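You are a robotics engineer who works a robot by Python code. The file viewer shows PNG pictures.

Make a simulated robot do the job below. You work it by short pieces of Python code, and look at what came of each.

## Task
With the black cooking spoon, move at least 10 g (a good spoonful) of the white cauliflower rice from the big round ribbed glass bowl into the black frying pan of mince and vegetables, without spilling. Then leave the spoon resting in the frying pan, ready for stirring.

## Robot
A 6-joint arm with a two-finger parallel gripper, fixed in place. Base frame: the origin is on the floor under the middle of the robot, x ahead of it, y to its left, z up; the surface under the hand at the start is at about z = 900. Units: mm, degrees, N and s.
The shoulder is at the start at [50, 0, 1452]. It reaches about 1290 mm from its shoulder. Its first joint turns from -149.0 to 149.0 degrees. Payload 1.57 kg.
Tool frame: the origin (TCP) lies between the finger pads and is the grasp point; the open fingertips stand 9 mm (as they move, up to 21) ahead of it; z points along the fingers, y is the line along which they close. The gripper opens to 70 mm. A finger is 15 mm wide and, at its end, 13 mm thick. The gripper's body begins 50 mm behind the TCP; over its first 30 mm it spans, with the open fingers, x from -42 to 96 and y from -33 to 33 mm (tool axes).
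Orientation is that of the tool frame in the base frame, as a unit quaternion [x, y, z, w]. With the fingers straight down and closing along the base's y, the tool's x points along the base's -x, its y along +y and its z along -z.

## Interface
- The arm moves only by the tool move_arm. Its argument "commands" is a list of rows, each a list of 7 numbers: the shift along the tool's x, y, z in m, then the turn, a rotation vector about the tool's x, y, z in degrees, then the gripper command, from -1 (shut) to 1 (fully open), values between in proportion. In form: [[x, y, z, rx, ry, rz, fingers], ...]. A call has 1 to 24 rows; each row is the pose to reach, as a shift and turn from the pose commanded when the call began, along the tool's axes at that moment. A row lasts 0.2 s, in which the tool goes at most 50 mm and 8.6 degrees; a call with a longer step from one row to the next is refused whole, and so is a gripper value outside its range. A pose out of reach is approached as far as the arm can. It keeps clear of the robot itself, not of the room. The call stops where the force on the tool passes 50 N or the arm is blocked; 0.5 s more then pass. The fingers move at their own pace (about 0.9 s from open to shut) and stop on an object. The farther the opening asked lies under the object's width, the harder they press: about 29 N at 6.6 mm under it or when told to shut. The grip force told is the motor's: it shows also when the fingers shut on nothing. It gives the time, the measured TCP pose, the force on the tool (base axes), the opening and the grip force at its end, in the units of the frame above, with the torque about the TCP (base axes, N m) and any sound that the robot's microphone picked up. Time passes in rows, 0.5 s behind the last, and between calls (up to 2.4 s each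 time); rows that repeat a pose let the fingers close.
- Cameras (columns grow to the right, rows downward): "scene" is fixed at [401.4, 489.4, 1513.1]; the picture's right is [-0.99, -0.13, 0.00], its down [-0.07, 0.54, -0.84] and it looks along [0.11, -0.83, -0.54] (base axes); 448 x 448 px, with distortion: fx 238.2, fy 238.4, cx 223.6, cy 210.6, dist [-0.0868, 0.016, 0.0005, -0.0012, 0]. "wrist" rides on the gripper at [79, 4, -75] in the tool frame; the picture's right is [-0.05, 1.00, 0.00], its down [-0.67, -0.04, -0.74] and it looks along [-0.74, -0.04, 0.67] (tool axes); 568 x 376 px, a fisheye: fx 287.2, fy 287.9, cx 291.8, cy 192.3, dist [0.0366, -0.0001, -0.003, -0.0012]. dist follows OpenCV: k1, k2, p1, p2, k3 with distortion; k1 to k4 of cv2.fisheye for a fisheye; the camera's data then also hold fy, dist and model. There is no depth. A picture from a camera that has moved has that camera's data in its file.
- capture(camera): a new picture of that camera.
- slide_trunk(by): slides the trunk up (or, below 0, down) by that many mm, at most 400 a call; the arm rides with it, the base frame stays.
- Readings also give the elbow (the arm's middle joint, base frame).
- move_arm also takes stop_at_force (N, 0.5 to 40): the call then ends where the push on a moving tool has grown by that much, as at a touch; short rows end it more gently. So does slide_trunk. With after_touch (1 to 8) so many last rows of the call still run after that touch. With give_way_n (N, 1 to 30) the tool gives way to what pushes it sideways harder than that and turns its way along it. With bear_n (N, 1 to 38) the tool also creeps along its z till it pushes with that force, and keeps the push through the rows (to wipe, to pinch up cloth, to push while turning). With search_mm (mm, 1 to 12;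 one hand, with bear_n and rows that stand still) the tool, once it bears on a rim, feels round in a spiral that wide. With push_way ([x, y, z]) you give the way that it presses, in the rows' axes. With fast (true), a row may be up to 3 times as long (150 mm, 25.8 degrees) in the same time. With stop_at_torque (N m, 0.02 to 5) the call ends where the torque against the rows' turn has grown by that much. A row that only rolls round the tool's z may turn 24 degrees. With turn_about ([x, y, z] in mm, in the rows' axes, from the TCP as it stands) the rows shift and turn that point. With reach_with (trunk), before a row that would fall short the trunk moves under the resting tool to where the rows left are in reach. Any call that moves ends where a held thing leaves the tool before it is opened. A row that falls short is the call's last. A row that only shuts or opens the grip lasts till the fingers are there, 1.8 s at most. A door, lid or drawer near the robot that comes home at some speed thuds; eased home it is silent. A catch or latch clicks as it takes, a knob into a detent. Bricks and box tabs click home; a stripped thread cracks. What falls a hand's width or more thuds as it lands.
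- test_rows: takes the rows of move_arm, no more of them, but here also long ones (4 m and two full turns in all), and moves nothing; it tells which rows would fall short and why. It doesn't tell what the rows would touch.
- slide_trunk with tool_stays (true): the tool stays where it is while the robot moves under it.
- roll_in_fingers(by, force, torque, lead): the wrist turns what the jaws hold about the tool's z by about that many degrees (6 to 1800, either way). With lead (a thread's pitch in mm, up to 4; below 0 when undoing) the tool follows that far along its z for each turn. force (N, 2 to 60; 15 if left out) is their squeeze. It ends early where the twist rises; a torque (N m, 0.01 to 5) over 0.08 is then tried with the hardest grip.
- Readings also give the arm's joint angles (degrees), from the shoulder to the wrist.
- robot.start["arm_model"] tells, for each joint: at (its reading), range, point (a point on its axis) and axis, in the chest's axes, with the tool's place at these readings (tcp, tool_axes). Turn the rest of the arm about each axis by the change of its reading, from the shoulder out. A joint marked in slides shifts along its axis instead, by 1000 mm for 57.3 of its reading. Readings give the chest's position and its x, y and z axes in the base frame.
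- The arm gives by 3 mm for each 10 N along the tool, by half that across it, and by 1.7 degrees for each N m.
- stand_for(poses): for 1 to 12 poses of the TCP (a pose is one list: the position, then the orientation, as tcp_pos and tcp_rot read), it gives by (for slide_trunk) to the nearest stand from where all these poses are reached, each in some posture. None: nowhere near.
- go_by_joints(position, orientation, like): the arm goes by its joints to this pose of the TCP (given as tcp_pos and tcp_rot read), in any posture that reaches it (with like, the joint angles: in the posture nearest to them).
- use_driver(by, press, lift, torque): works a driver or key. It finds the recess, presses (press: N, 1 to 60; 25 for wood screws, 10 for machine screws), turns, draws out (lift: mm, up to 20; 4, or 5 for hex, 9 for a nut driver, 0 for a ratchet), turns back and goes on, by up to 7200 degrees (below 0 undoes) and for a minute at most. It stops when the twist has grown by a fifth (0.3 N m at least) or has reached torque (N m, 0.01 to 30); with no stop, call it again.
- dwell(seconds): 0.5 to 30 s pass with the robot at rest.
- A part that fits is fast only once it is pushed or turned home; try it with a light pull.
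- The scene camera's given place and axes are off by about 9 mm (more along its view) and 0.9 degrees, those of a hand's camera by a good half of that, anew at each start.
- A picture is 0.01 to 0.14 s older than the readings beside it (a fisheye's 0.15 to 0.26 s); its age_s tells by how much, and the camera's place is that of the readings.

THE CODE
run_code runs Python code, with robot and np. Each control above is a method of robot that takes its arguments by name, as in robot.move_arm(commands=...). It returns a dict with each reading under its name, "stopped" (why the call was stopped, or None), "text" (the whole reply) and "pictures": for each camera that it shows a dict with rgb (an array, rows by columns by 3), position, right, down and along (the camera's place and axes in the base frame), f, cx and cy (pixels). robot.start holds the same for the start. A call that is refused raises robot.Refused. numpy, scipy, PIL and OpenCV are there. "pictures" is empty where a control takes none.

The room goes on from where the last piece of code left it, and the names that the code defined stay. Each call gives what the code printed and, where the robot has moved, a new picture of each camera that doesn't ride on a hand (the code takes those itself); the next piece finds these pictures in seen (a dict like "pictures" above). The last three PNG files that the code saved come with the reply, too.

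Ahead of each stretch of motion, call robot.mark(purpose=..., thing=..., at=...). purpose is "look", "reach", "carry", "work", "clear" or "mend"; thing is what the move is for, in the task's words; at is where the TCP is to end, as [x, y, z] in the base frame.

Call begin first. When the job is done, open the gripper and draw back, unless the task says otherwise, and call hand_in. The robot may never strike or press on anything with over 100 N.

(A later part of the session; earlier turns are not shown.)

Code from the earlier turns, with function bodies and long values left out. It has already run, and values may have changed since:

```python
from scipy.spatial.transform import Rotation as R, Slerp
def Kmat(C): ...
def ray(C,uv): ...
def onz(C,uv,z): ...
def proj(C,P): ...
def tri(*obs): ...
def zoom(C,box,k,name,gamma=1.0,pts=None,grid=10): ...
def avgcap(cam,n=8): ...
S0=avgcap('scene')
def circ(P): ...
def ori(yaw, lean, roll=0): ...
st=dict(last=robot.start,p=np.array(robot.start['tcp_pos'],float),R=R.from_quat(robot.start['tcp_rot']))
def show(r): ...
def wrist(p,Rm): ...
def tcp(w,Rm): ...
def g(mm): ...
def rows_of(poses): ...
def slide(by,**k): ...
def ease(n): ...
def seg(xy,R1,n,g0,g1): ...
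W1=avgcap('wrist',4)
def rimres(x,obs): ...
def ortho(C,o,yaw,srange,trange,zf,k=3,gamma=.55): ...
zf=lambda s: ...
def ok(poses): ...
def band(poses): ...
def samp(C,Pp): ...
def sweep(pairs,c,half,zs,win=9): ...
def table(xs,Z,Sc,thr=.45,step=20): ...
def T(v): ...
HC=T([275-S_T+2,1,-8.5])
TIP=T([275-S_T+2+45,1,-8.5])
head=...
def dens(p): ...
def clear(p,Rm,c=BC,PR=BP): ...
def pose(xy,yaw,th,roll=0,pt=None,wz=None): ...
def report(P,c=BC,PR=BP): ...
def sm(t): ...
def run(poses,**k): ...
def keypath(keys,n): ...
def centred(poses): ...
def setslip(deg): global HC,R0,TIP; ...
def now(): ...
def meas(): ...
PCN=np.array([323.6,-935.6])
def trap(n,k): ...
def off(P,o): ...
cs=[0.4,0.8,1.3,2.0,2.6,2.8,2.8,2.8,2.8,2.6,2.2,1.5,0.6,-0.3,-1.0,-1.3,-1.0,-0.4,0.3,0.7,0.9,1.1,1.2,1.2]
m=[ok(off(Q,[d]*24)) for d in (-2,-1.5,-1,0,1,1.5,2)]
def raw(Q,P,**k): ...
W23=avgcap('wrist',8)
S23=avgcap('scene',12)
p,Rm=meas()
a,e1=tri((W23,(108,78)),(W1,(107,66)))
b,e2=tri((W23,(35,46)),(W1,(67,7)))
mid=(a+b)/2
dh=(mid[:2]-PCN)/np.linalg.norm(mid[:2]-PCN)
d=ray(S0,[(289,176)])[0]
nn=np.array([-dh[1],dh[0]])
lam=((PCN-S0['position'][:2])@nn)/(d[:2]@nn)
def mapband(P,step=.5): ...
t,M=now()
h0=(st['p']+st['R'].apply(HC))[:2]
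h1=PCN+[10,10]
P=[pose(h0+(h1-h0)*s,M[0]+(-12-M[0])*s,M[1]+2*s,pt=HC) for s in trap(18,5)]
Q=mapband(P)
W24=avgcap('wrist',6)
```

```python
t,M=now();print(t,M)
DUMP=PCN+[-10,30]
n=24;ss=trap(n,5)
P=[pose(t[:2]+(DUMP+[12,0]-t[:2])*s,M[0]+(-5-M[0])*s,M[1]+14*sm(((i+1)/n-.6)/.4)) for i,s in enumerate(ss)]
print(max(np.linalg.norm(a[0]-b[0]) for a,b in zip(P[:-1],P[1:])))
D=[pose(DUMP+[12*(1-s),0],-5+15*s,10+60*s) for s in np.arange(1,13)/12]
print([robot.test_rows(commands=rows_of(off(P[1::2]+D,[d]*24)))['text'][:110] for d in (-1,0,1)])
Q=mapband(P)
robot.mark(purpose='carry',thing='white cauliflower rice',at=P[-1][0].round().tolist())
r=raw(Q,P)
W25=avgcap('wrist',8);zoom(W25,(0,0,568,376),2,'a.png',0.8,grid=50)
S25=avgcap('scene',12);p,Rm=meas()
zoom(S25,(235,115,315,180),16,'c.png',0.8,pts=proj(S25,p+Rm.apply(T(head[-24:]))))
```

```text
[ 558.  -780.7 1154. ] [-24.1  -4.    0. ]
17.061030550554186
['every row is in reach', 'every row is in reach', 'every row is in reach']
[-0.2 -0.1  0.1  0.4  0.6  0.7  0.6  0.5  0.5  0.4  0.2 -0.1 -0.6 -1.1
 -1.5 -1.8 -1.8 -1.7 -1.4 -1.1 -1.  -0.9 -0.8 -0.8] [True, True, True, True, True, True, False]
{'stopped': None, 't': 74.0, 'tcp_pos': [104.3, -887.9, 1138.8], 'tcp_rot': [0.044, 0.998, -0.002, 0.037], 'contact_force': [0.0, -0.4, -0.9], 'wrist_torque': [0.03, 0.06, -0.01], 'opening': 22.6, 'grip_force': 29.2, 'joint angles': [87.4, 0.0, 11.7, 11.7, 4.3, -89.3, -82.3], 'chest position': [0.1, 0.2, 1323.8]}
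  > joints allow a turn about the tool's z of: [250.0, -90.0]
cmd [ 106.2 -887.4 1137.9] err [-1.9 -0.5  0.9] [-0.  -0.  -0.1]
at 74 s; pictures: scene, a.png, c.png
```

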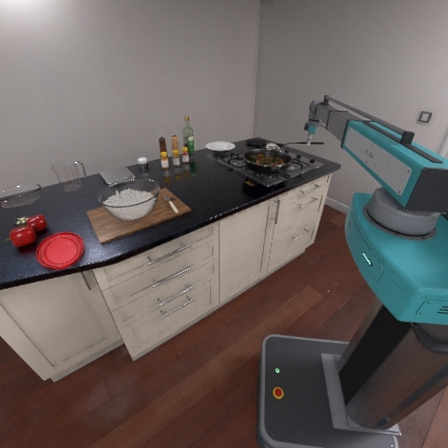

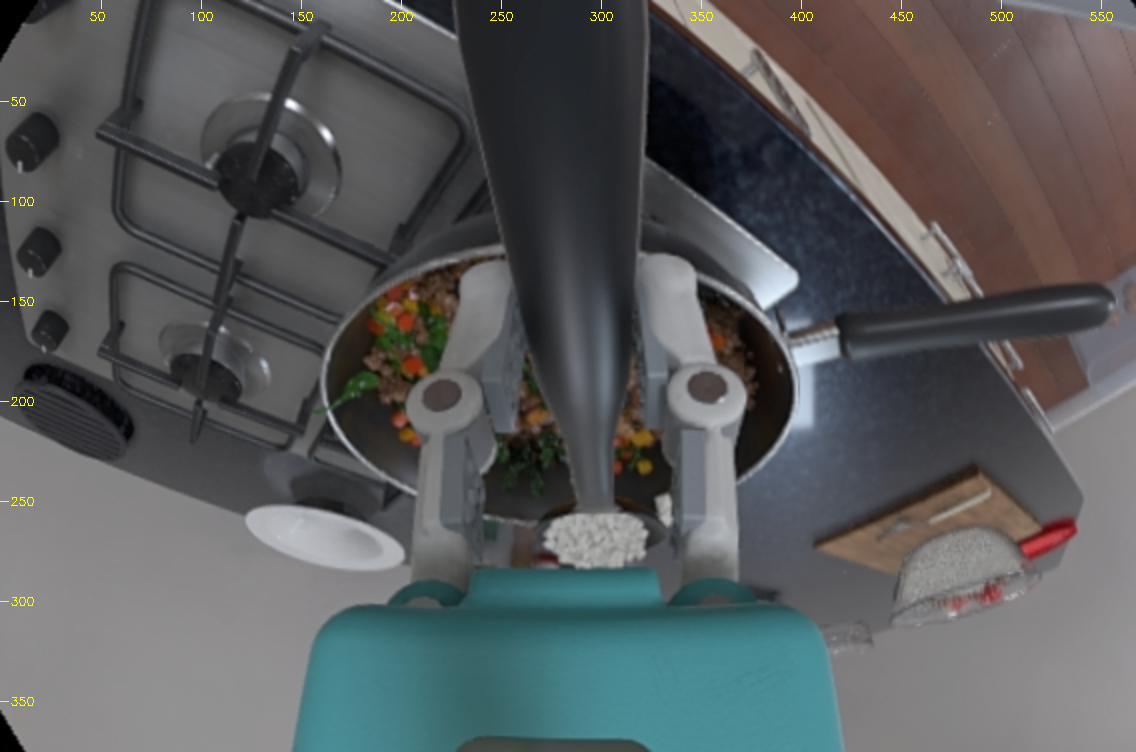

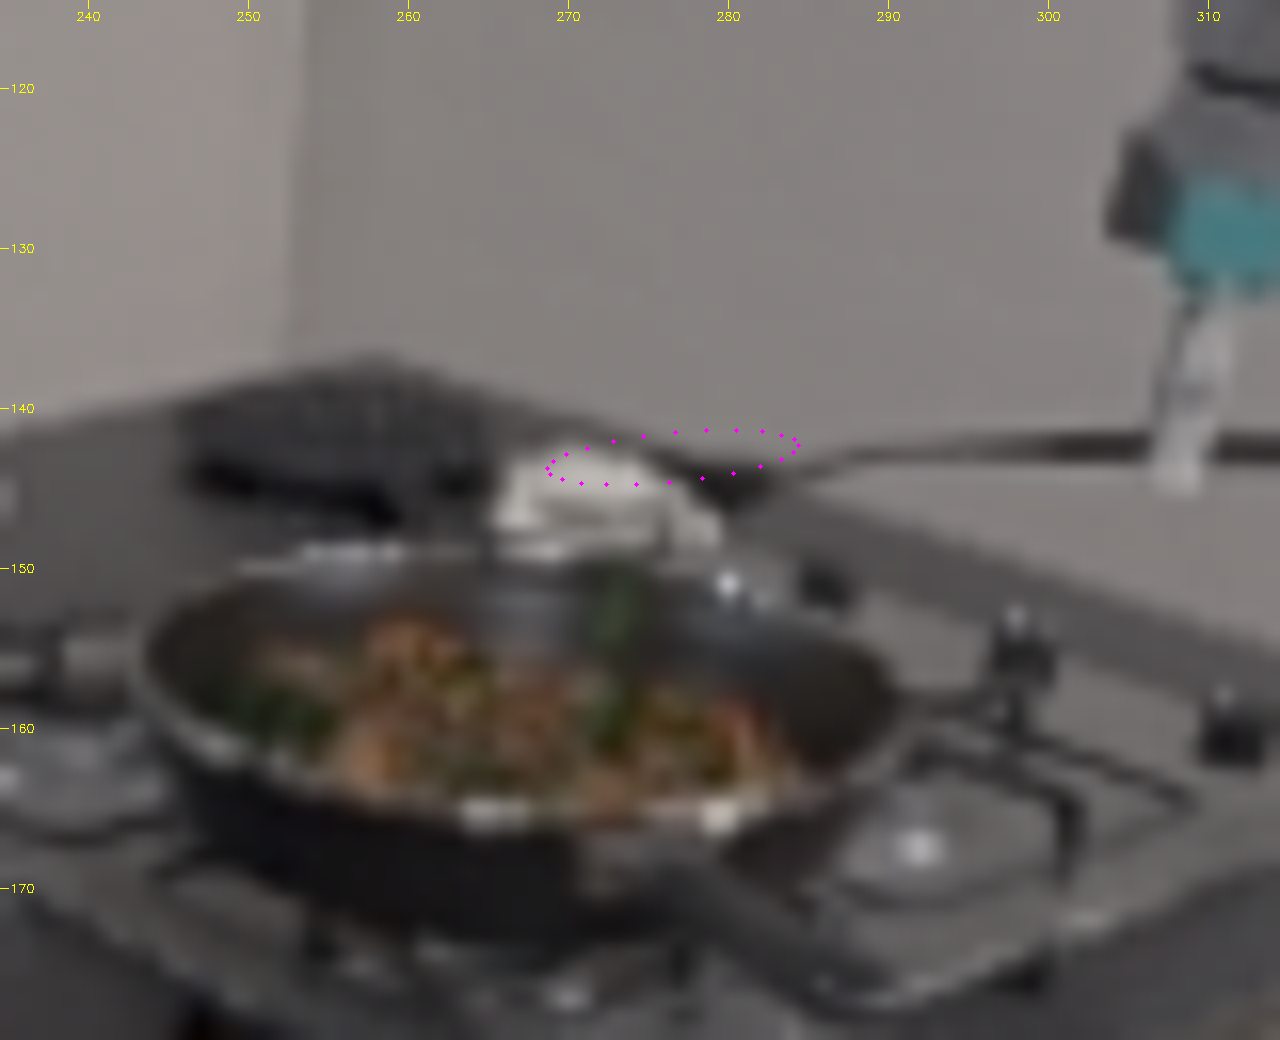

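```python
t,M=now();print(t,M)
P=[pose(t[:2]+(DUMP+[0,-5]-t[:2])*s,M[0]+(10-M[0])*s,M[1]+(72-M[1])*s) for s in trap(20,4)]
print(max(np.linalg.norm(a[0]-b[0]) for a,b in zip(P[:-1],P[1:])),[round((p+Rm.apply(T(head)))[:,2].min()) for p,Rm,_ in P])
Q=mapband(P)
robot.mark(purpose='work',thing='white cauliflower rice',at=P[-1][0].round().tolist())
r=raw(Q,P)
W26=avgcap('wrist',8);zoom(W26,(0,0,568,376),2,'a.png',0.8,grid=50);zoom(W26,(215,185,385,305),8,'b.png',0.8,grid=10)
S26=avgcap('scene',12);p,Rm=meas()
zoom(S26,(235,115,315,180),16,'c.png',0.8)
```

```text
[ 325.6 -905.6 1090.5] [-5. 10.  0.]
16.113156567103996 [1082, 1078, 1069, 1057, 1046, 1035, 1026, 1017, 1010, 1003, 999, 995, 994, 994, 995, 998, 1002, 1005, 1007, 1008]
[ 0.5  0.6  0.7  0.9  1.1  1.2  1.2  1.2  1.2  1.1  1.   0.8  0.5  0.
 -0.5 -0.8 -0.8 -0.6 -0.5 -0.3] [True, True, True, True, True, True, True]
{'stopped': None, 't': 79.0, 'tcp_pos': [251.9, -923.1, 1225.5], 'tcp_rot': [-0.075, 0.874, -0.041, -0.479], 'contact_force': [-0.6, 0.4, -0.2], 'wrist_torque': [-0.01, 0.02, 0.02], 'opening': 22.6, 'grip_force': 29.1, 'joint angles': [68.3, 0.0, 13.9, 13.9, -56.9, -100.0, -83.6], 'chest position': [0.4, 0.4, 1326.3]}
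  > joints allow a turn about the tool's z of: [0.0, 0.0]
cmd [ 253.3 -922.3 1224.4] err [-1.4 -0.8  1.1] [ 0.1 -0.3 -0.2]
at 79 s; pictures: scene, a.png, b.png, c.png
```

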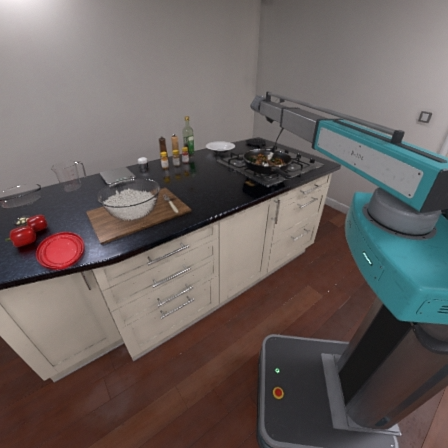

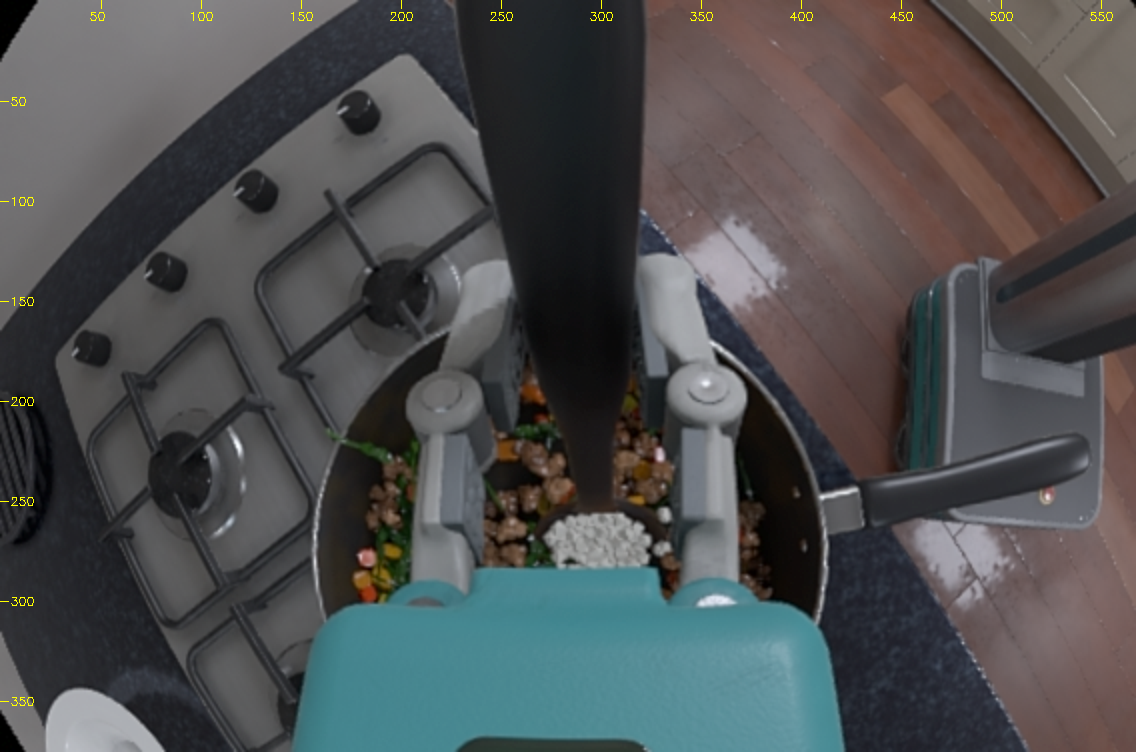

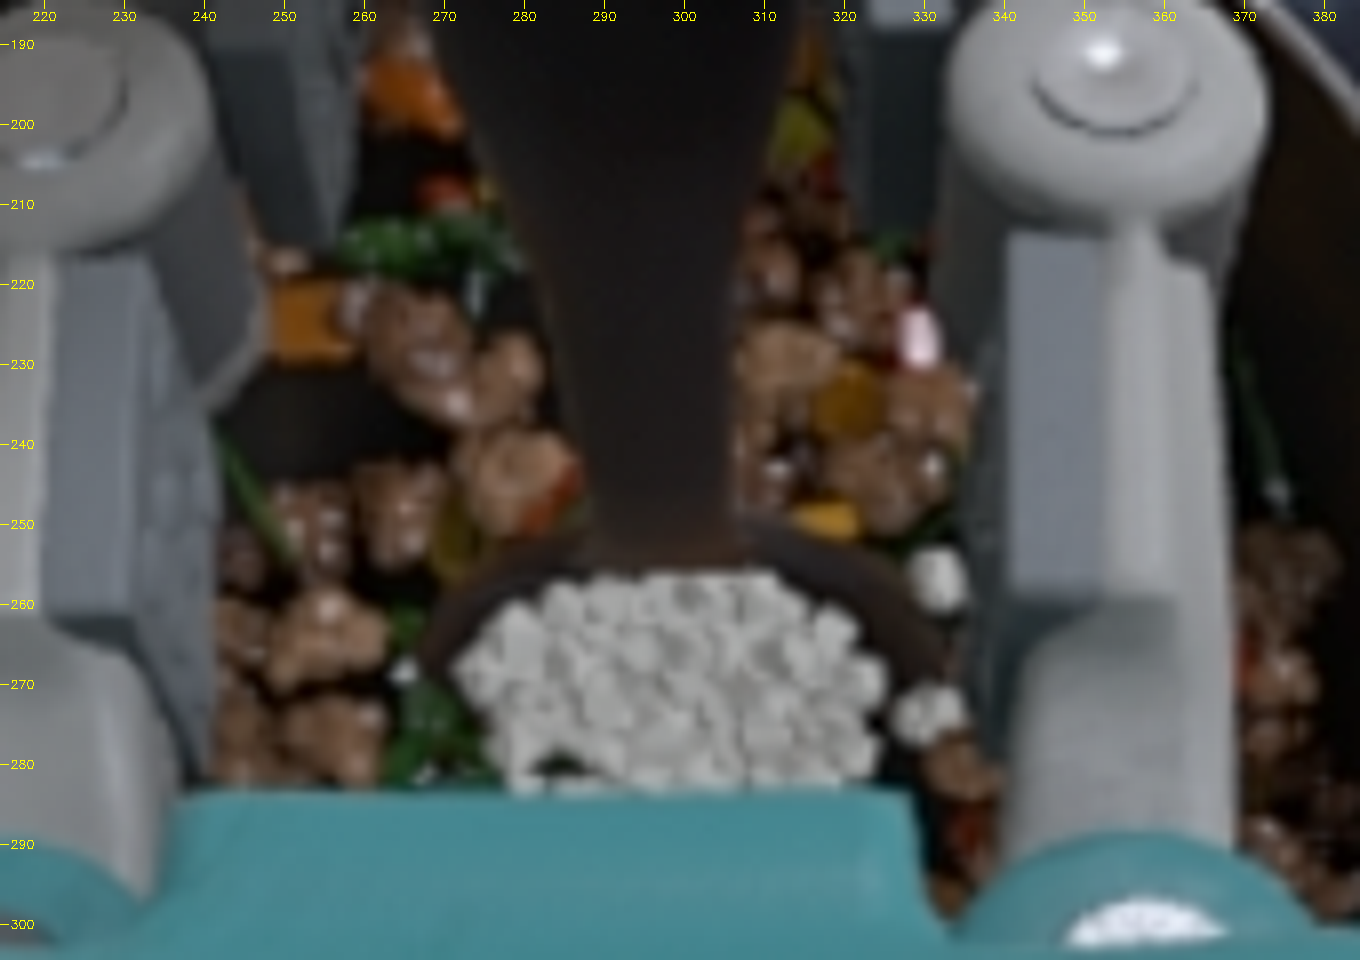

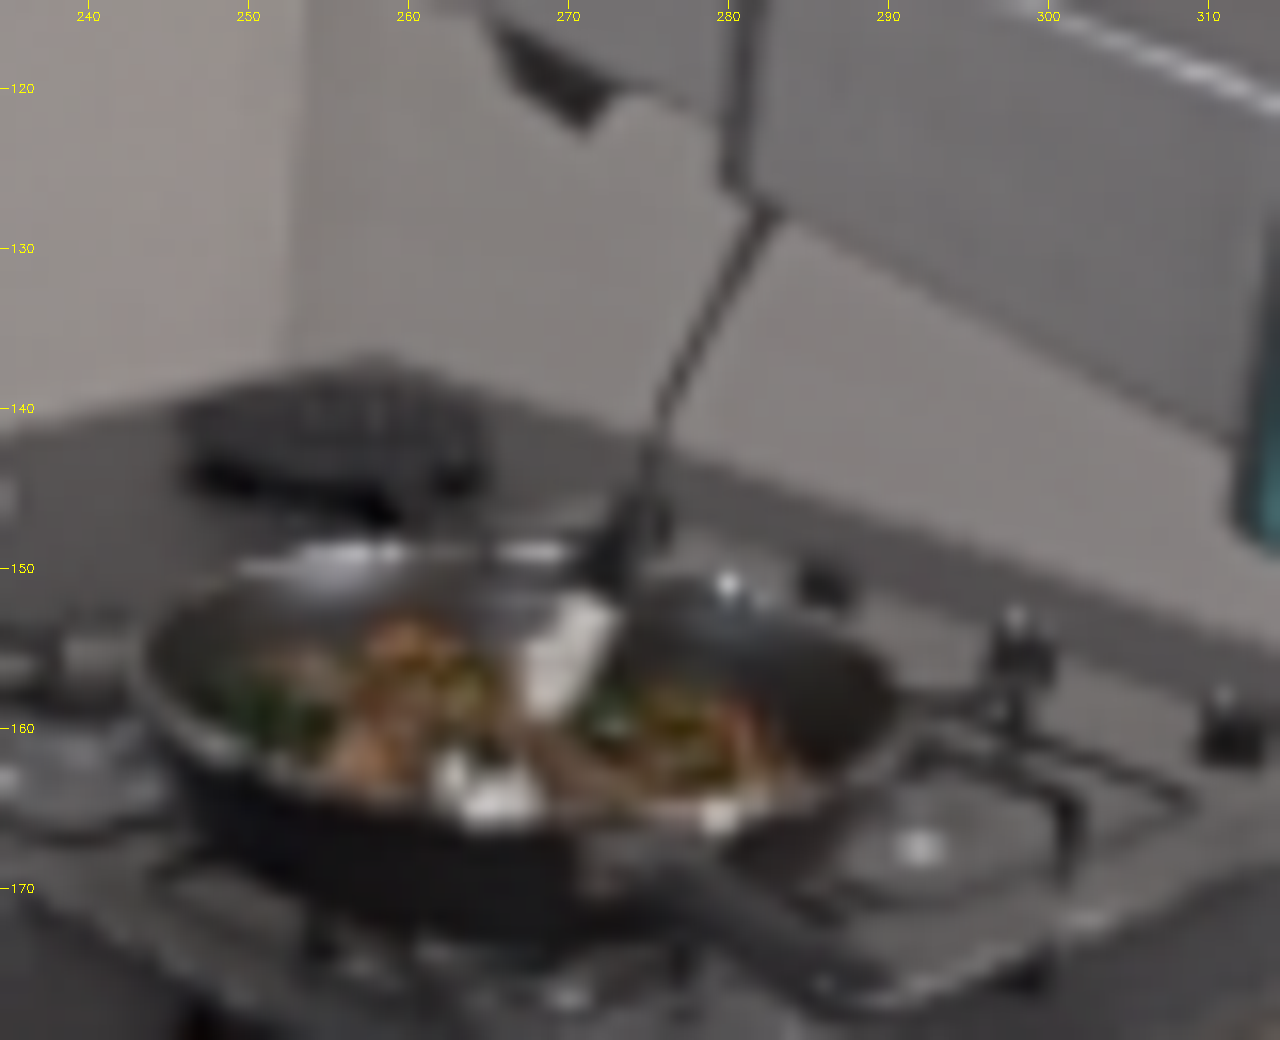

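```python
t,M=now();print(t,M)
P=[pose(t[:2]+(PCN+[-20,10]-t[:2])*s,M[0]+(24-M[0])*s,M[1]+(103-M[1])*s) for s in trap(10,3)]
P+=[P[-1]]*2
print(max(np.linalg.norm(a[0]-b[0]) for a,b in zip(P[:-1],P[1:])),[round((p+Rm.apply(T(head)))[:,2].min()) for p,Rm,_ in P])
Q=mapband(P);Q[-1]=Q[-2]=Q[-3]
robot.mark(purpose='work',thing='white cauliflower rice',at=P[-1][0].round().tolist())
r=raw(Q,P)
W27=avgcap('wrist',8);zoom(W27,(0,0,568,376),2,'a.png',0.8,grid=50);zoom(W27,(215,185,385,305),8,'b.png',0.8,grid=10)
S27=avgcap('scene',12);p,Rm=meas()
zoom(S27,(235,115,315,180),16,'c.png',0.8)
```

```text
[ 313.6 -910.6 1007.8] [10. 72.  0.]
20.83149041383205 [1008, 1012, 1021, 1032, 1045, 1059, 1076, 1092, 1101, 1102, 1102, 1102]
[1.3 1.5 1.6 1.7 1.9 2.  1.9 1.7 1.6 1.6 1.5 1.4] [True, True, True, True, True, True, True]
{'stopped': None, 't': 81.5, 'tcp_pos': [359.2, -903.3, 1321.5], 'tcp_rot': [-0.149, 0.698, -0.145, -0.685], 'contact_force': [0.0, 0.3, -0.5], 'wrist_torque': [0.01, 0.01, -0.03], 'opening': 22.6, 'grip_force': 28.8, 'joint angles': [60.0, 0.0, 13.6, 13.6, -88.9, -96.1, -90.0], 'chest position': [-0.5, 0.2, 1325.5]}
  > mean force: [0.04, 0.42, -0.65]
  > joints allow a turn about the tool's z of: [260.0, -80.0]
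cmd [ 357.8 -902.6 1319.7] err [ 1.4 -0.7  1.8] [0.  0.1 0. ]
at 82 s; pictures: scene, a.png, b.png, c.png
```

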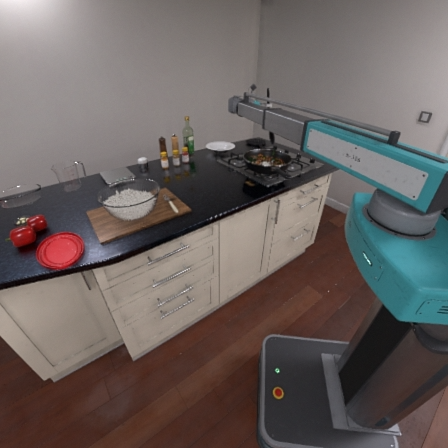

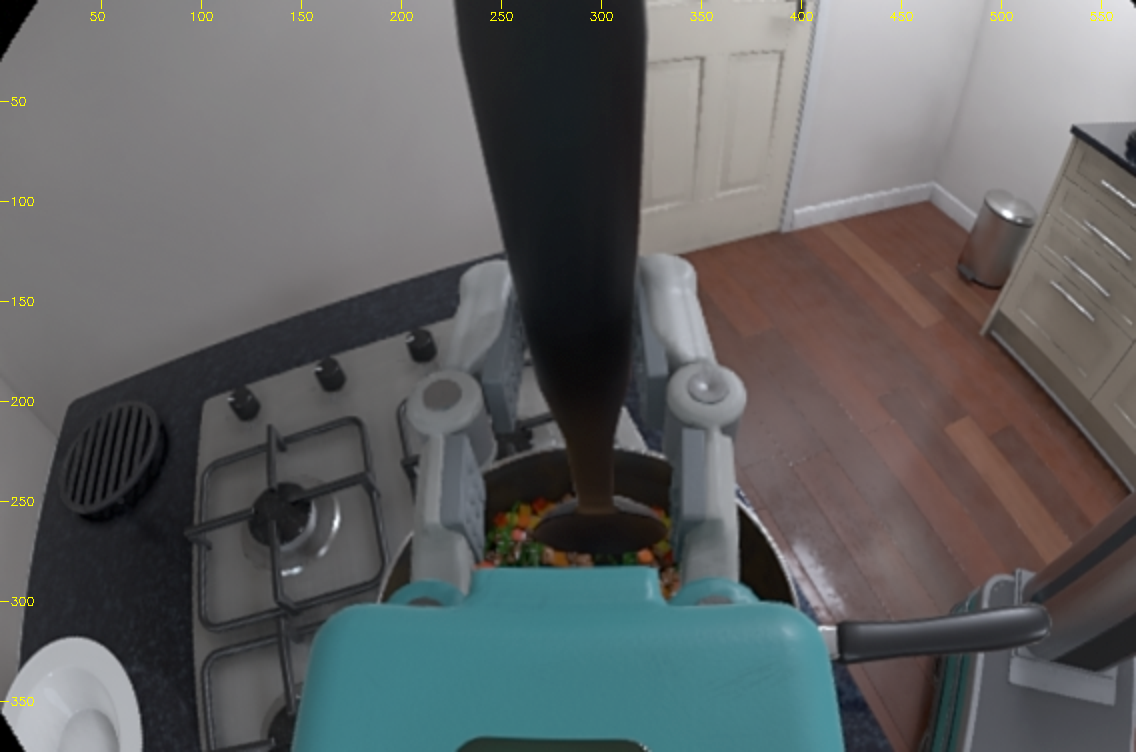

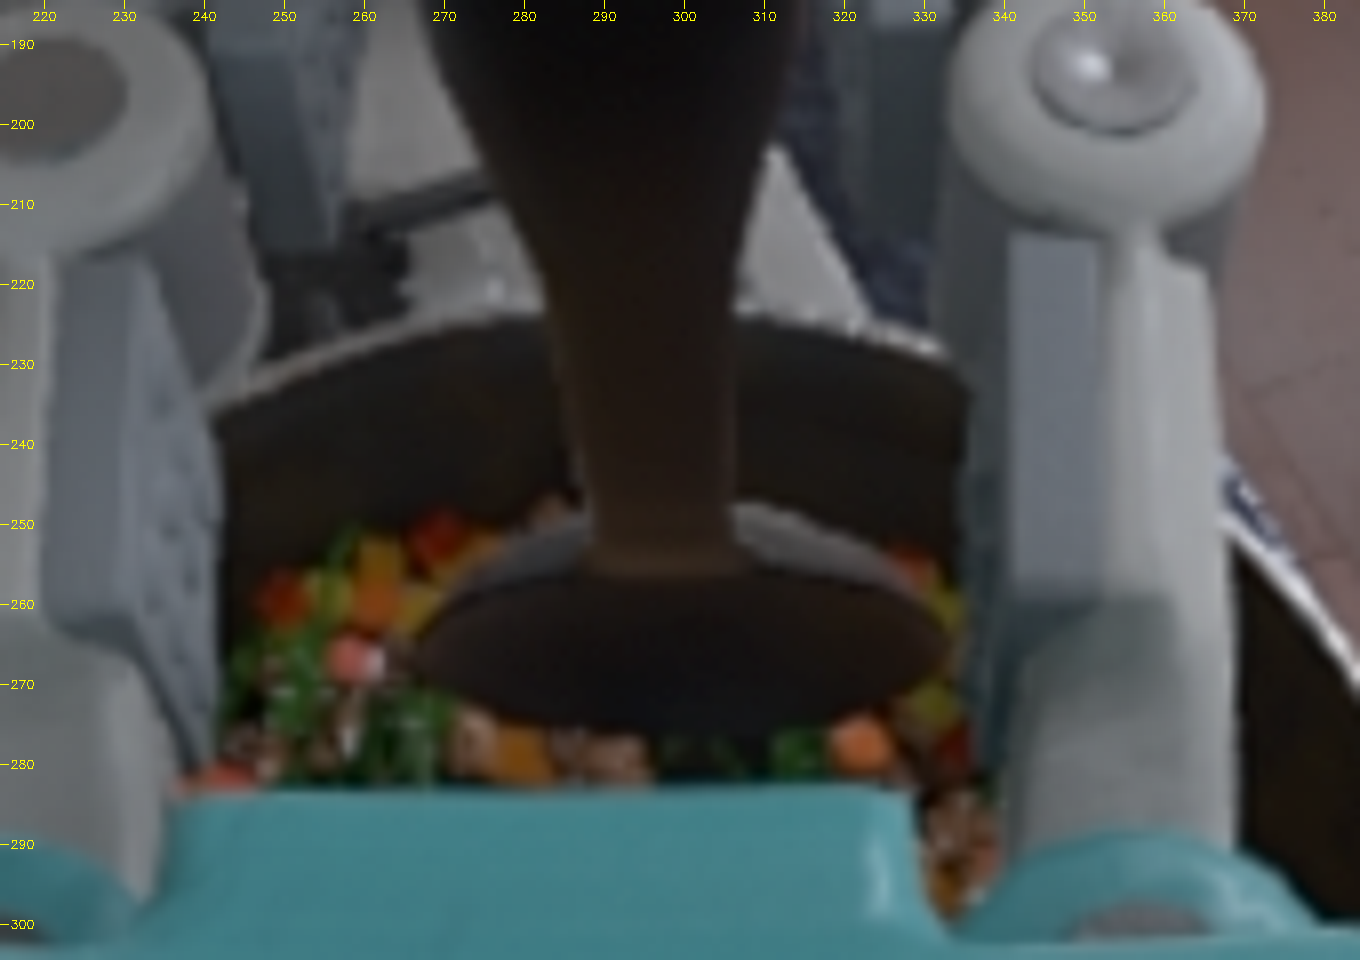

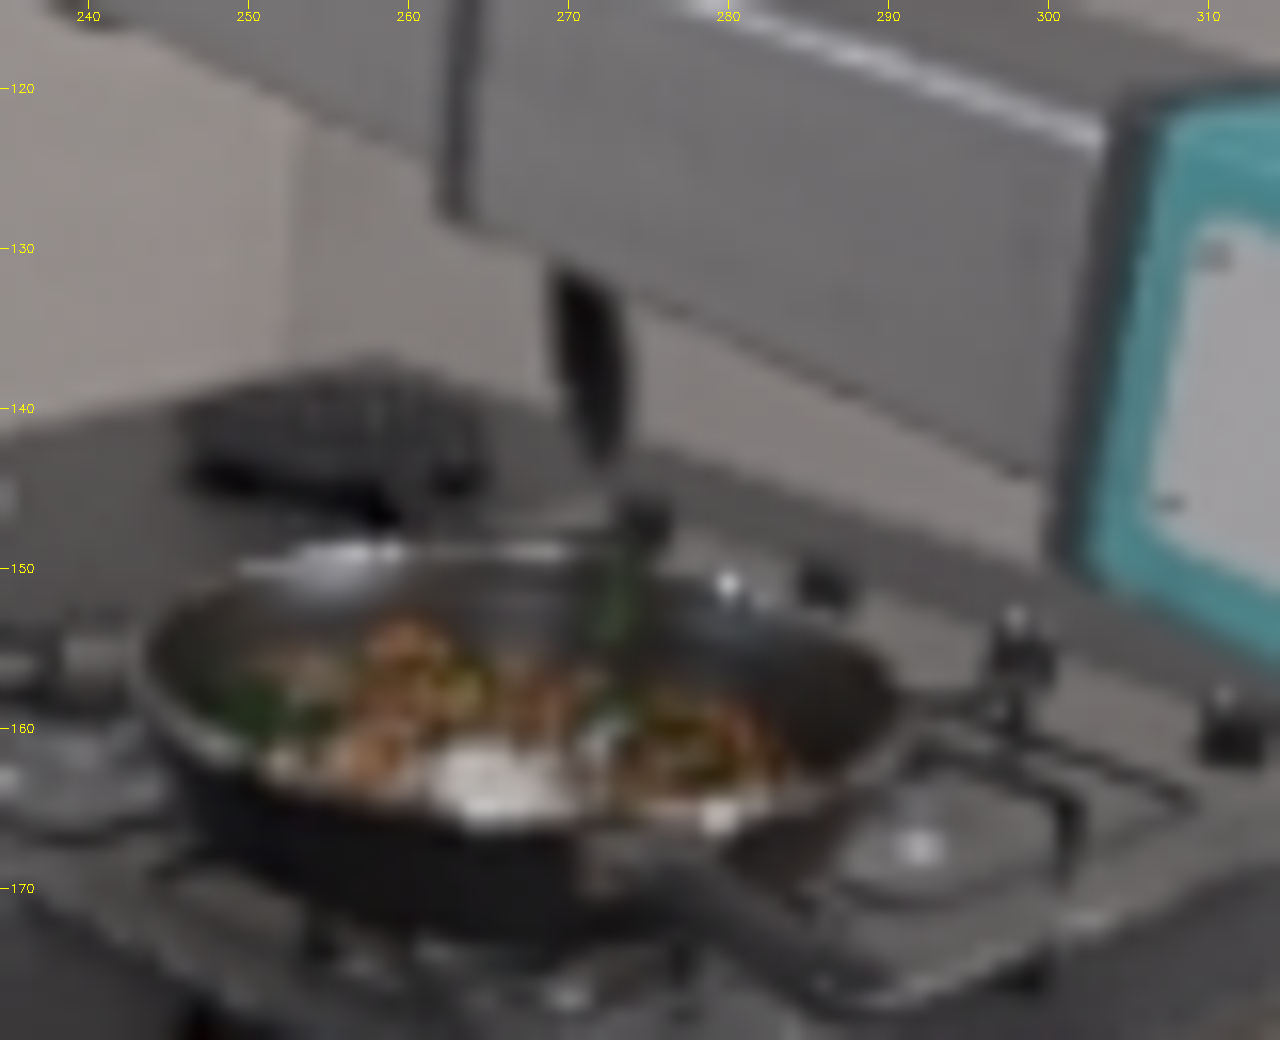

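```python
p,Rm=meas();CAMT=dict(position=Rm.inv().apply(W27['position']-p),**{k:Rm.inv().apply(W27[k]) for k in('right','down','along')})
def camat(p,Rm):
    C=dict(W27);C['position']=p+Rm.apply(CAMT['position'])
    for k in('right','down','along'):C[k]=Rm.apply(CAMT[k])
    return C
print(onz(S27,[(265.5,163.5)],965))
rice=np.array([[330+40*np.cos(a),-905+40*np.sin(a),970] for a in np.arange(4)*np.pi/2])
for o,y,th in (((90,110),-10,25),((100,100),-15,25),((100,95),-20,22),((110,80),-20,25),((85,-55),0,30),((85,-50),10,30)):
    p,Rm,_=pose(PCN+o,y,th);print(o,y,th,proj(camat(p,Rm),rice).round().tolist(),(p+Rm.apply(TIP)).round())
```

```text
[[ 331.4 -914.5  965. ]]
(90, 110) -10 25 [[231.0, 219.0], [252.0, 188.0], [206.0, 166.0], [189.0, 200.0]] [ 414. -826. 1038.]
(100, 100) -15 25 [[234.0, 216.0], [251.0, 183.0], [204.0, 164.0], [191.0, 200.0]] [ 424. -836. 1038.]
(100, 95) -20 22 [[237.0, 213.0], [250.0, 180.0], [201.0, 165.0], [193.0, 200.0]] [ 424. -841. 1047.]
(110, 80) -20 25 [[243.0, 211.0], [257.0, 174.0], [208.0, 158.0], [198.0, 196.0]] [ 434. -856. 1038.]
(85, -55) 0 30 [[372.0, 217.0], [409.0, 187.0], [379.0, 156.0], [340.0, 190.0]] [ 409. -991. 1025.]
(85, -50) 10 30 [[371.0, 227.0], [411.0, 203.0], [390.0, 169.0], [347.0, 196.0]] [ 409. -986. 1025.]
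at 82 s; pictures: none, as the robot has not moved
```

```python
t,M=now();print(t,M)
# pitch is past 90, so use the known commanded angles
n=24;ss=trap(n,4);t1=PCN+[185,105]
PP=dens(np.array([[0,975],[128,975],[148,1008],[153,1008],[130,950]],float))
P=[pose(t[:2]+(t1-t[:2])*(0.45*s+0.55*sm(((i+1)/n-.42)/.58)),24+(-20-24)*s**1.5,103+(18-103)*s) for i,s in enumerate(ss)]
report(P,PCN,PP)
Q=mapband(P)
```

```text
[ 303.6 -925.6 1102.4] [-156.   77. -180.]
tcp [ 357.3 -902.8 1319.1] tip [ 303.8 -925.5 1101.5] headz 1145 clear [127, 219, 314] step 1
tcp [ 354.2 -904.3 1314.7] tip [ 305.3 -924.8 1095.9] headz 1140 clear [121, 213, 311] step 6
tcp [ 347.2 -907.6 1305.3] tip [ 308.4 -923.4 1084. ] headz 1129 clear [109, 202, 304] step 12
tcp [ 337.3 -912.2 1292.3] tip [ 312.8 -921.3 1068.6] headz 1113 clear [94, 188, 294] step 17
tcp [ 326.6 -916.7 1278.7] tip [ 317.4 -919.2 1053.8] headz 1099 clear [79, 173, 279] step 18
tcp [ 315.6 -920.5 1265.5] tip [ 322.1 -917.1 1040.4] headz 1085 clear [65, 159, 265] step 18
tcp [ 304.3 -923.4 1252.5] tip [ 326.7 -914.9 1028.6] headz 1073 clear [54, 146, 249] step 17
tcp [ 292.9 -925.4 1239.9] tip [ 331.3 -912.8 1018.4] headz 1062 clear [44, 135, 234] step 17
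tcp [ 281.3 -926.2 1227.8] tip [ 335.9 -910.6 1009.9] headz 1053 clear [35, 124, 218] step 17
tcp [ 269.9 -925.7 1216.3] tip [ 340.5 -908.5 1003.2] headz 1045 clear [28, 115, 203] step 16
tcp [ 260.  -923.1 1205.3] tip [ 346.5 -905.7  998.1] headz 1039 clear [23, 107, 189] step 15
tcp [ 253.4 -917.7 1194.9] tip [ 355.6 -901.5  994.9] headz 1034 clear [20, 101, 177] step 13
tcp [ 250.  -909.6 1185.3] tip [ 367.1 -896.2  993.5] headz 1031 clear [19, 95, 165] step 13
tcp [ 249.2 -899.  1176.4] tip [ 380.7 -889.9  993.9] headz 1029 clear [19, 92, 155] step 14
tcp [ 250.9 -886.2 1168.4] tip [ 395.9 -882.8  996.1] headz 1029 clear [21, 89, 145] step 15
tcp [ 254.7 -871.5 1161.2] tip [ 412.  -875.4 1000.1] headz 1031 clear [25, 88, 136] step 17
tcp [ 260.3 -855.2 1154.9] tip [ 428.7 -867.6 1005.9] headz 1034 clear [15, 84, 128] step 18
tcp [ 267.3 -837.5 1149.5] tip [ 445.4 -859.9 1013.5] headz 1039 clear [6, 74, 121] step 20
tcp [ 275.5 -819.  1145.1] tip [ 461.6 -852.4 1022.7] headz 1046 clear [15, 68, 116] step 21
tcp [ 284.5 -800.  1141.6] tip [ 476.8 -845.3 1033.6] headz 1054 clear [26, 67, 112] step 21
tcp [ 293.8 -781.6 1139.3] tip [ 490.3 -839.1 1045.5] headz 1063 clear [40, 71, 110] step 21
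tcp [ 302.3 -767.8 1138.2] tip [ 500.6 -834.3 1054.9] headz 1070 clear [51, 76, 110] step 16
tcp [ 307.8 -760.8 1137.8] tip [ 506.7 -831.5 1059.4] headz 1073 clear [57, 79, 109] step 9
tcp [ 309.6 -759.2 1137.8] tip [ 508.6 -830.6 1060.1] headz 1074 clear [58, 80, 109] step 2
[-0.5 -0.4 -0.2  0.   0.3  0.4  0.3  0.2  0.1  0.  -0.2 -0.5 -0.9 -1.3
 -1.7 -2.  -2.2 -2.1 -1.9 -1.8 -1.8 -1.8 -1.8 -1.7] [False, True, True, True, True, True, True]
at 82 s; pictures: scene
```

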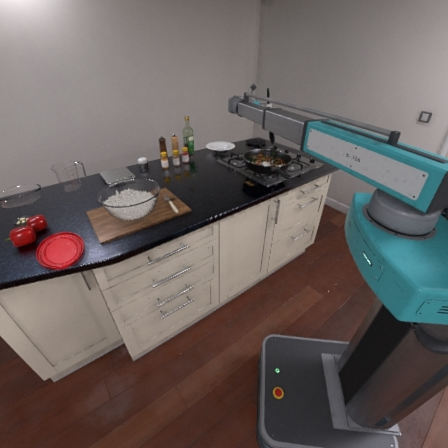

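```python
t1=PCN+[170,115]
P=[pose(t[:2]+(t1-t[:2])*(0.1*s+0.9*sm(((i+1)/n-.42)/.58)),24+(-20-24)*s**1.5,103+(13-103)*s) for i,s in enumerate(np.r_[trap(21,4),1,1,1])]
report(P,PCN,PP)
assert min(min(clear(p,Rm,PCN,PP)) for p,Rm,_ in P)>=17
Q=mapband(P)
robot.mark(purpose='carry',thing='black cooking spoon',at=P[-1][0].round().tolist())
r=raw(Q,P)
W28=avgcap('wrist',10);zoom(W28,(0,0,568,376),2,'a.png',0.8,grid=50)
c=proj(W28,[[335,-905,970]])[0].astype(int);zoom(W28,(c[0]-65,c[1]-55,c[0]+65,c[1]+55),9,'b.png',0.9,grid=10)
```

```text
tcp [ 357.  -902.9 1318.9] tip [ 303.7 -925.6 1101.3] headz 1145 clear [126, 218, 314] step 1
tcp [ 351.6 -905.4 1313.5] tip [ 304.  -925.4 1094.3] headz 1138 clear [119, 212, 310] step 8
tcp [ 339.7 -911.  1301.7] tip [ 304.8 -925.  1079.7] headz 1124 clear [105, 198, 302] step 18
tcp [ 322.8 -918.5 1285.6] tip [ 305.8 -924.4 1061.1] headz 1106 clear [86, 180, 286] step 24
tcp [ 304.7 -925.7 1268.9] tip [ 307.  -923.7 1043.8] headz 1089 clear [69, 163, 266] step 26
tcp [ 286.1 -931.7 1252.7] tip [ 308.1 -923.1 1028.8] headz 1073 clear [54, 147, 245] step 25
tcp [ 267.3 -936.4 1237.1] tip [ 309.2 -922.5 1016.3] headz 1060 clear [41, 132, 224] step 25
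tcp [ 248.4 -939.3 1222.3] tip [ 310.3 -921.9 1006.5] headz 1049 clear [32, 120, 204] step 24
tcp [ 229.6 -940.2 1208.3] tip [ 311.4 -921.3  999.4] headz 1040 clear [25, 109, 186] step 23
tcp [ 211.3 -939.1 1195.3] tip [ 312.5 -920.7  995. ] headz 1034 clear [20, 101, 169] step 22
tcp [ 195.9 -934.7 1183.4] tip [ 315.8 -918.9  993.4] headz 1030 clear [19, 94, 156] step 20
tcp [ 186.1 -925.5 1172.7] tip [ 323.6 -914.5  994.7] headz 1029 clear [20, 90, 144] step 17
tcp [ 181.6 -912.  1163.2] tip [ 335.3 -908.1  998.8] headz 1030 clear [24, 88, 134] step 17
tcp [ 181.8 -894.8 1155.2] tip [ 350.1 -899.9 1005.6] headz 1034 clear [31, 89, 126] step 19
tcp [ 186.5 -874.4 1148.6] tip [ 367.1 -890.5 1015.1] headz 1040 clear [40, 91, 119] step 22
tcp [ 195.  -851.4 1143.4] tip [ 385.7 -880.2 1027.3] headz 1049 clear [52, 96, 114] step 25
tcp [ 206.9 -826.7 1139.8] tip [ 405.1 -869.5 1042. ] headz 1060 clear [49, 91, 111] step 28
tcp [ 221.8 -801.7 1137.9] tip [ 424.5 -858.8 1058.2] headz 1073 clear [53, 88, 109] step 29
tcp [ 238.6 -781.  1137.4] tip [ 442.9 -848.6 1071.2] headz 1083 clear [59, 88, 109] step 27
tcp [ 254.8 -767.  1137.4] tip [ 459.3 -839.6 1077.5] headz 1088 clear [63, 89, 110] step 21
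tcp [ 268.6 -758.5 1137.4] tip [ 473.2 -831.9 1078.5] headz 1089 clear [65, 89, 110] step 16
tcp [ 279.5 -752.5 1137.4] tip [ 484.  -825.9 1078.5] headz 1089 clear [67, 89, 110] step 12
tcp [ 286.5 -748.6 1137.4] tip [ 491.1 -822.  1078.5] headz 1089 clear [69, 90, 110] step 8
tcp [ 289.  -747.2 1137.4] tip [ 493.6 -820.6 1078.5] headz 1089 clear [70, 90, 110] step 3
[-0.7 -0.6 -0.3  0.   0.3  0.4  0.4  0.2  0.1  0.  -0.2 -0.6 -1.1 -1.6
 -2.2 -2.6 -2.8 -2.6 -2.2 -1.9 -1.8 -1.8 -1.8 -1.7] [False, True, True, True, True, True, True]
{'stopped': None, 't': 85.9, 'tcp_pos': [215.8, -808.2, 1140.6], 'tcp_rot': [0.127, 0.99, 0.006, -0.053], 'contact_force': [0.0, -0.2, -0.4], 'wrist_torque': [0.05, 0.04, 0.0], 'opening': 22.6, 'grip_force': 28.7, 'joint angles': [77.3, 0.0, 10.1, 10.1, -5.4, -92.8, -62.7], 'chest position': [-0.5, -0.2, 1325.6]}
  > out of reach, approached as far as the arm can: row 18 (row 18: the arm can't take that pose from this posture; short by 10.0 mm and 2.0 degrees)
  > joints allow a turn about the tool's z of: [230.0, -110.0]
cmd [ 215.8 -808.2 1140.6] err [0. 0. 0.] [0. 0. 0.]
at 86 s; pictures: scene, a.png, b.png
```

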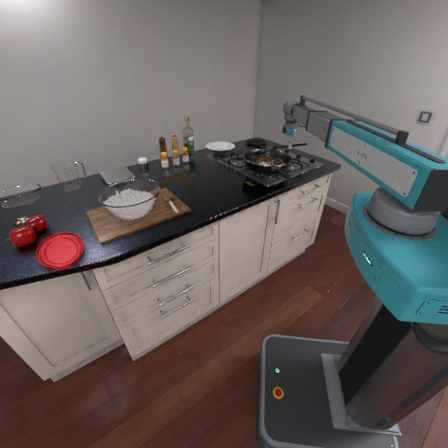

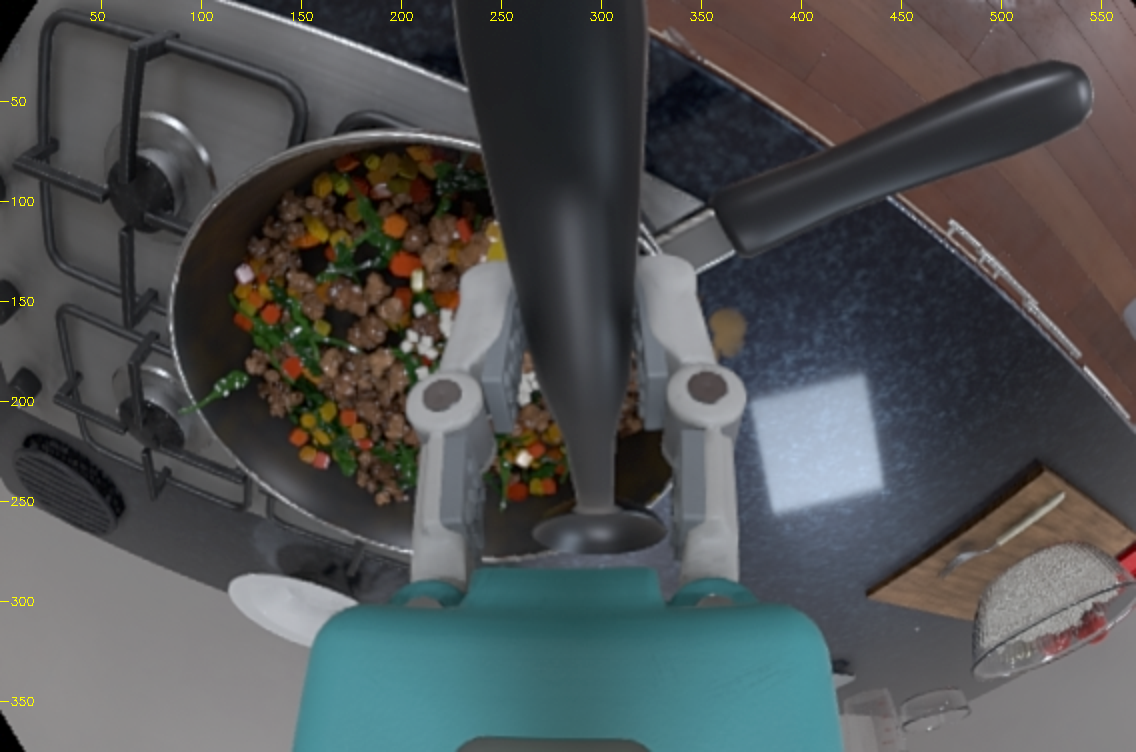

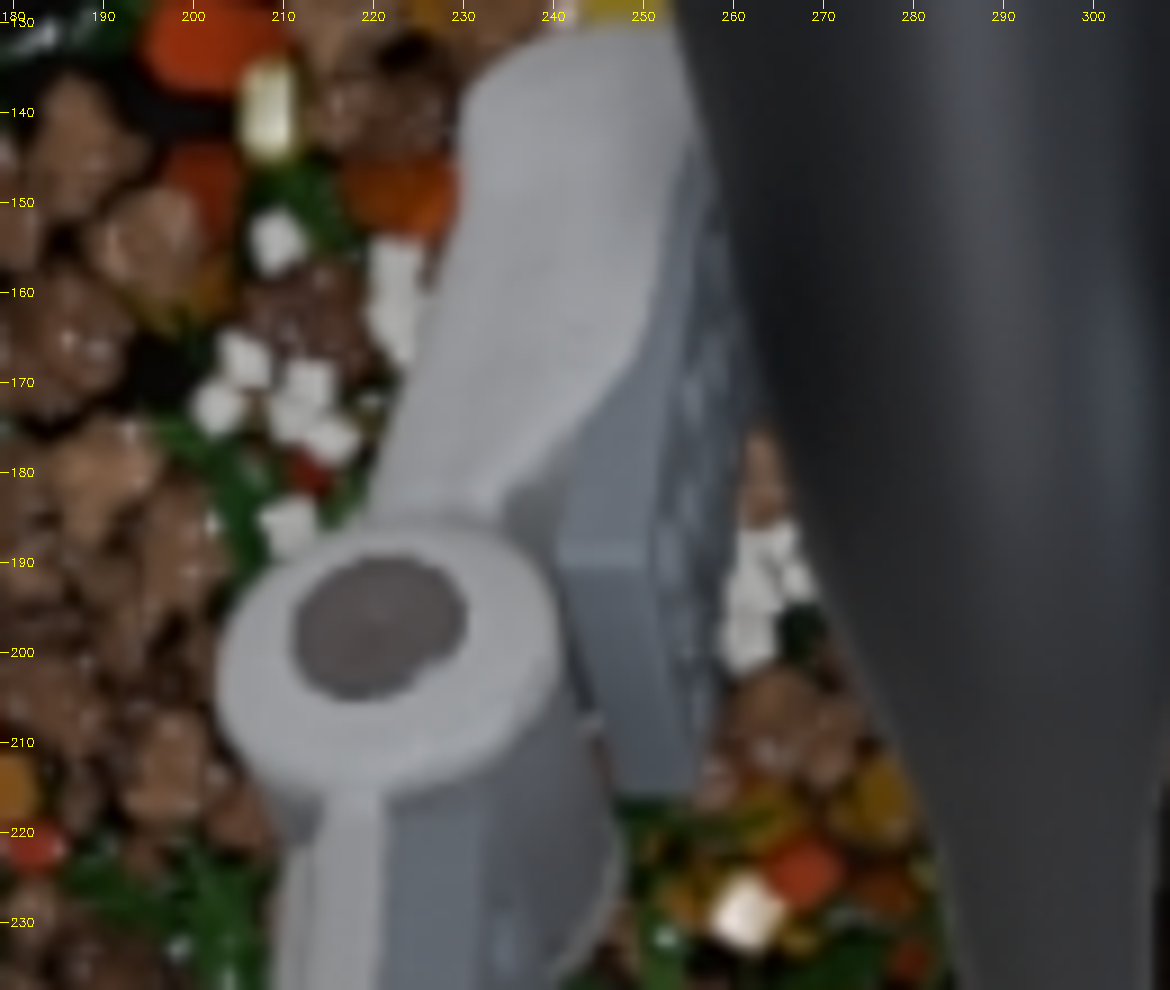

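```python
t,M=now();print(t,M)
P=[pose(t[:2]+(t1-t[:2])*s,M[0]+(-20-M[0])*s,M[1]+(13-M[1])*s) for s in trap(8,2)]
Q=mapband(P)
robot.mark(purpose='look',thing='white cauliflower rice',at=P[-1][0].round().tolist())
r=raw(Q,P)
W29=avgcap('wrist',14);zoom(W29,(0,0,568,376),2,'a.png',0.8,grid=50)
c=proj(W29,[[335,-905,970]])[0].astype(int);zoom(W29,(c[0]-60,c[1]-50,c[0]+60,c[1]+50),10,'b.png',1.2,grid=10)
print(np.linalg.norm(W29['position']-[335,-905,970])/287)
```

```text
[ 417.3 -859.9 1054.5] [-14.6  20.3  -0.1]
[-0.7 -0.6 -0.4 -0.1  0.   0.  -0.1 -0.3] [True, True, True, True, True, True, True]
{'stopped': None, 't': 88.0, 'tcp_pos': [288.2, -747.8, 1138.9], 'tcp_rot': [0.176, 0.984, -0.002, 0.011], 'contact_force': [0.3, 0.1, 0.0], 'wrist_torque': [0.02, 0.04, -0.01], 'opening': 22.6, 'grip_force': 28.9, 'joint angles': [72.7, 0.0, 8.7, 8.7, 1.0, -89.3, -52.4], 'chest position': [-0.5, 0.3, 1325.6]}
  > joints allow a turn about the tool's z of: [220.0, -120.0]
cmd [ 289.  -747.2 1139.6] err [-0.8 -0.6 -0.7] [-0.  -0.1 -0.3]
1.1495998088578154
at 88 s; pictures: scene, a.png, b.png
```

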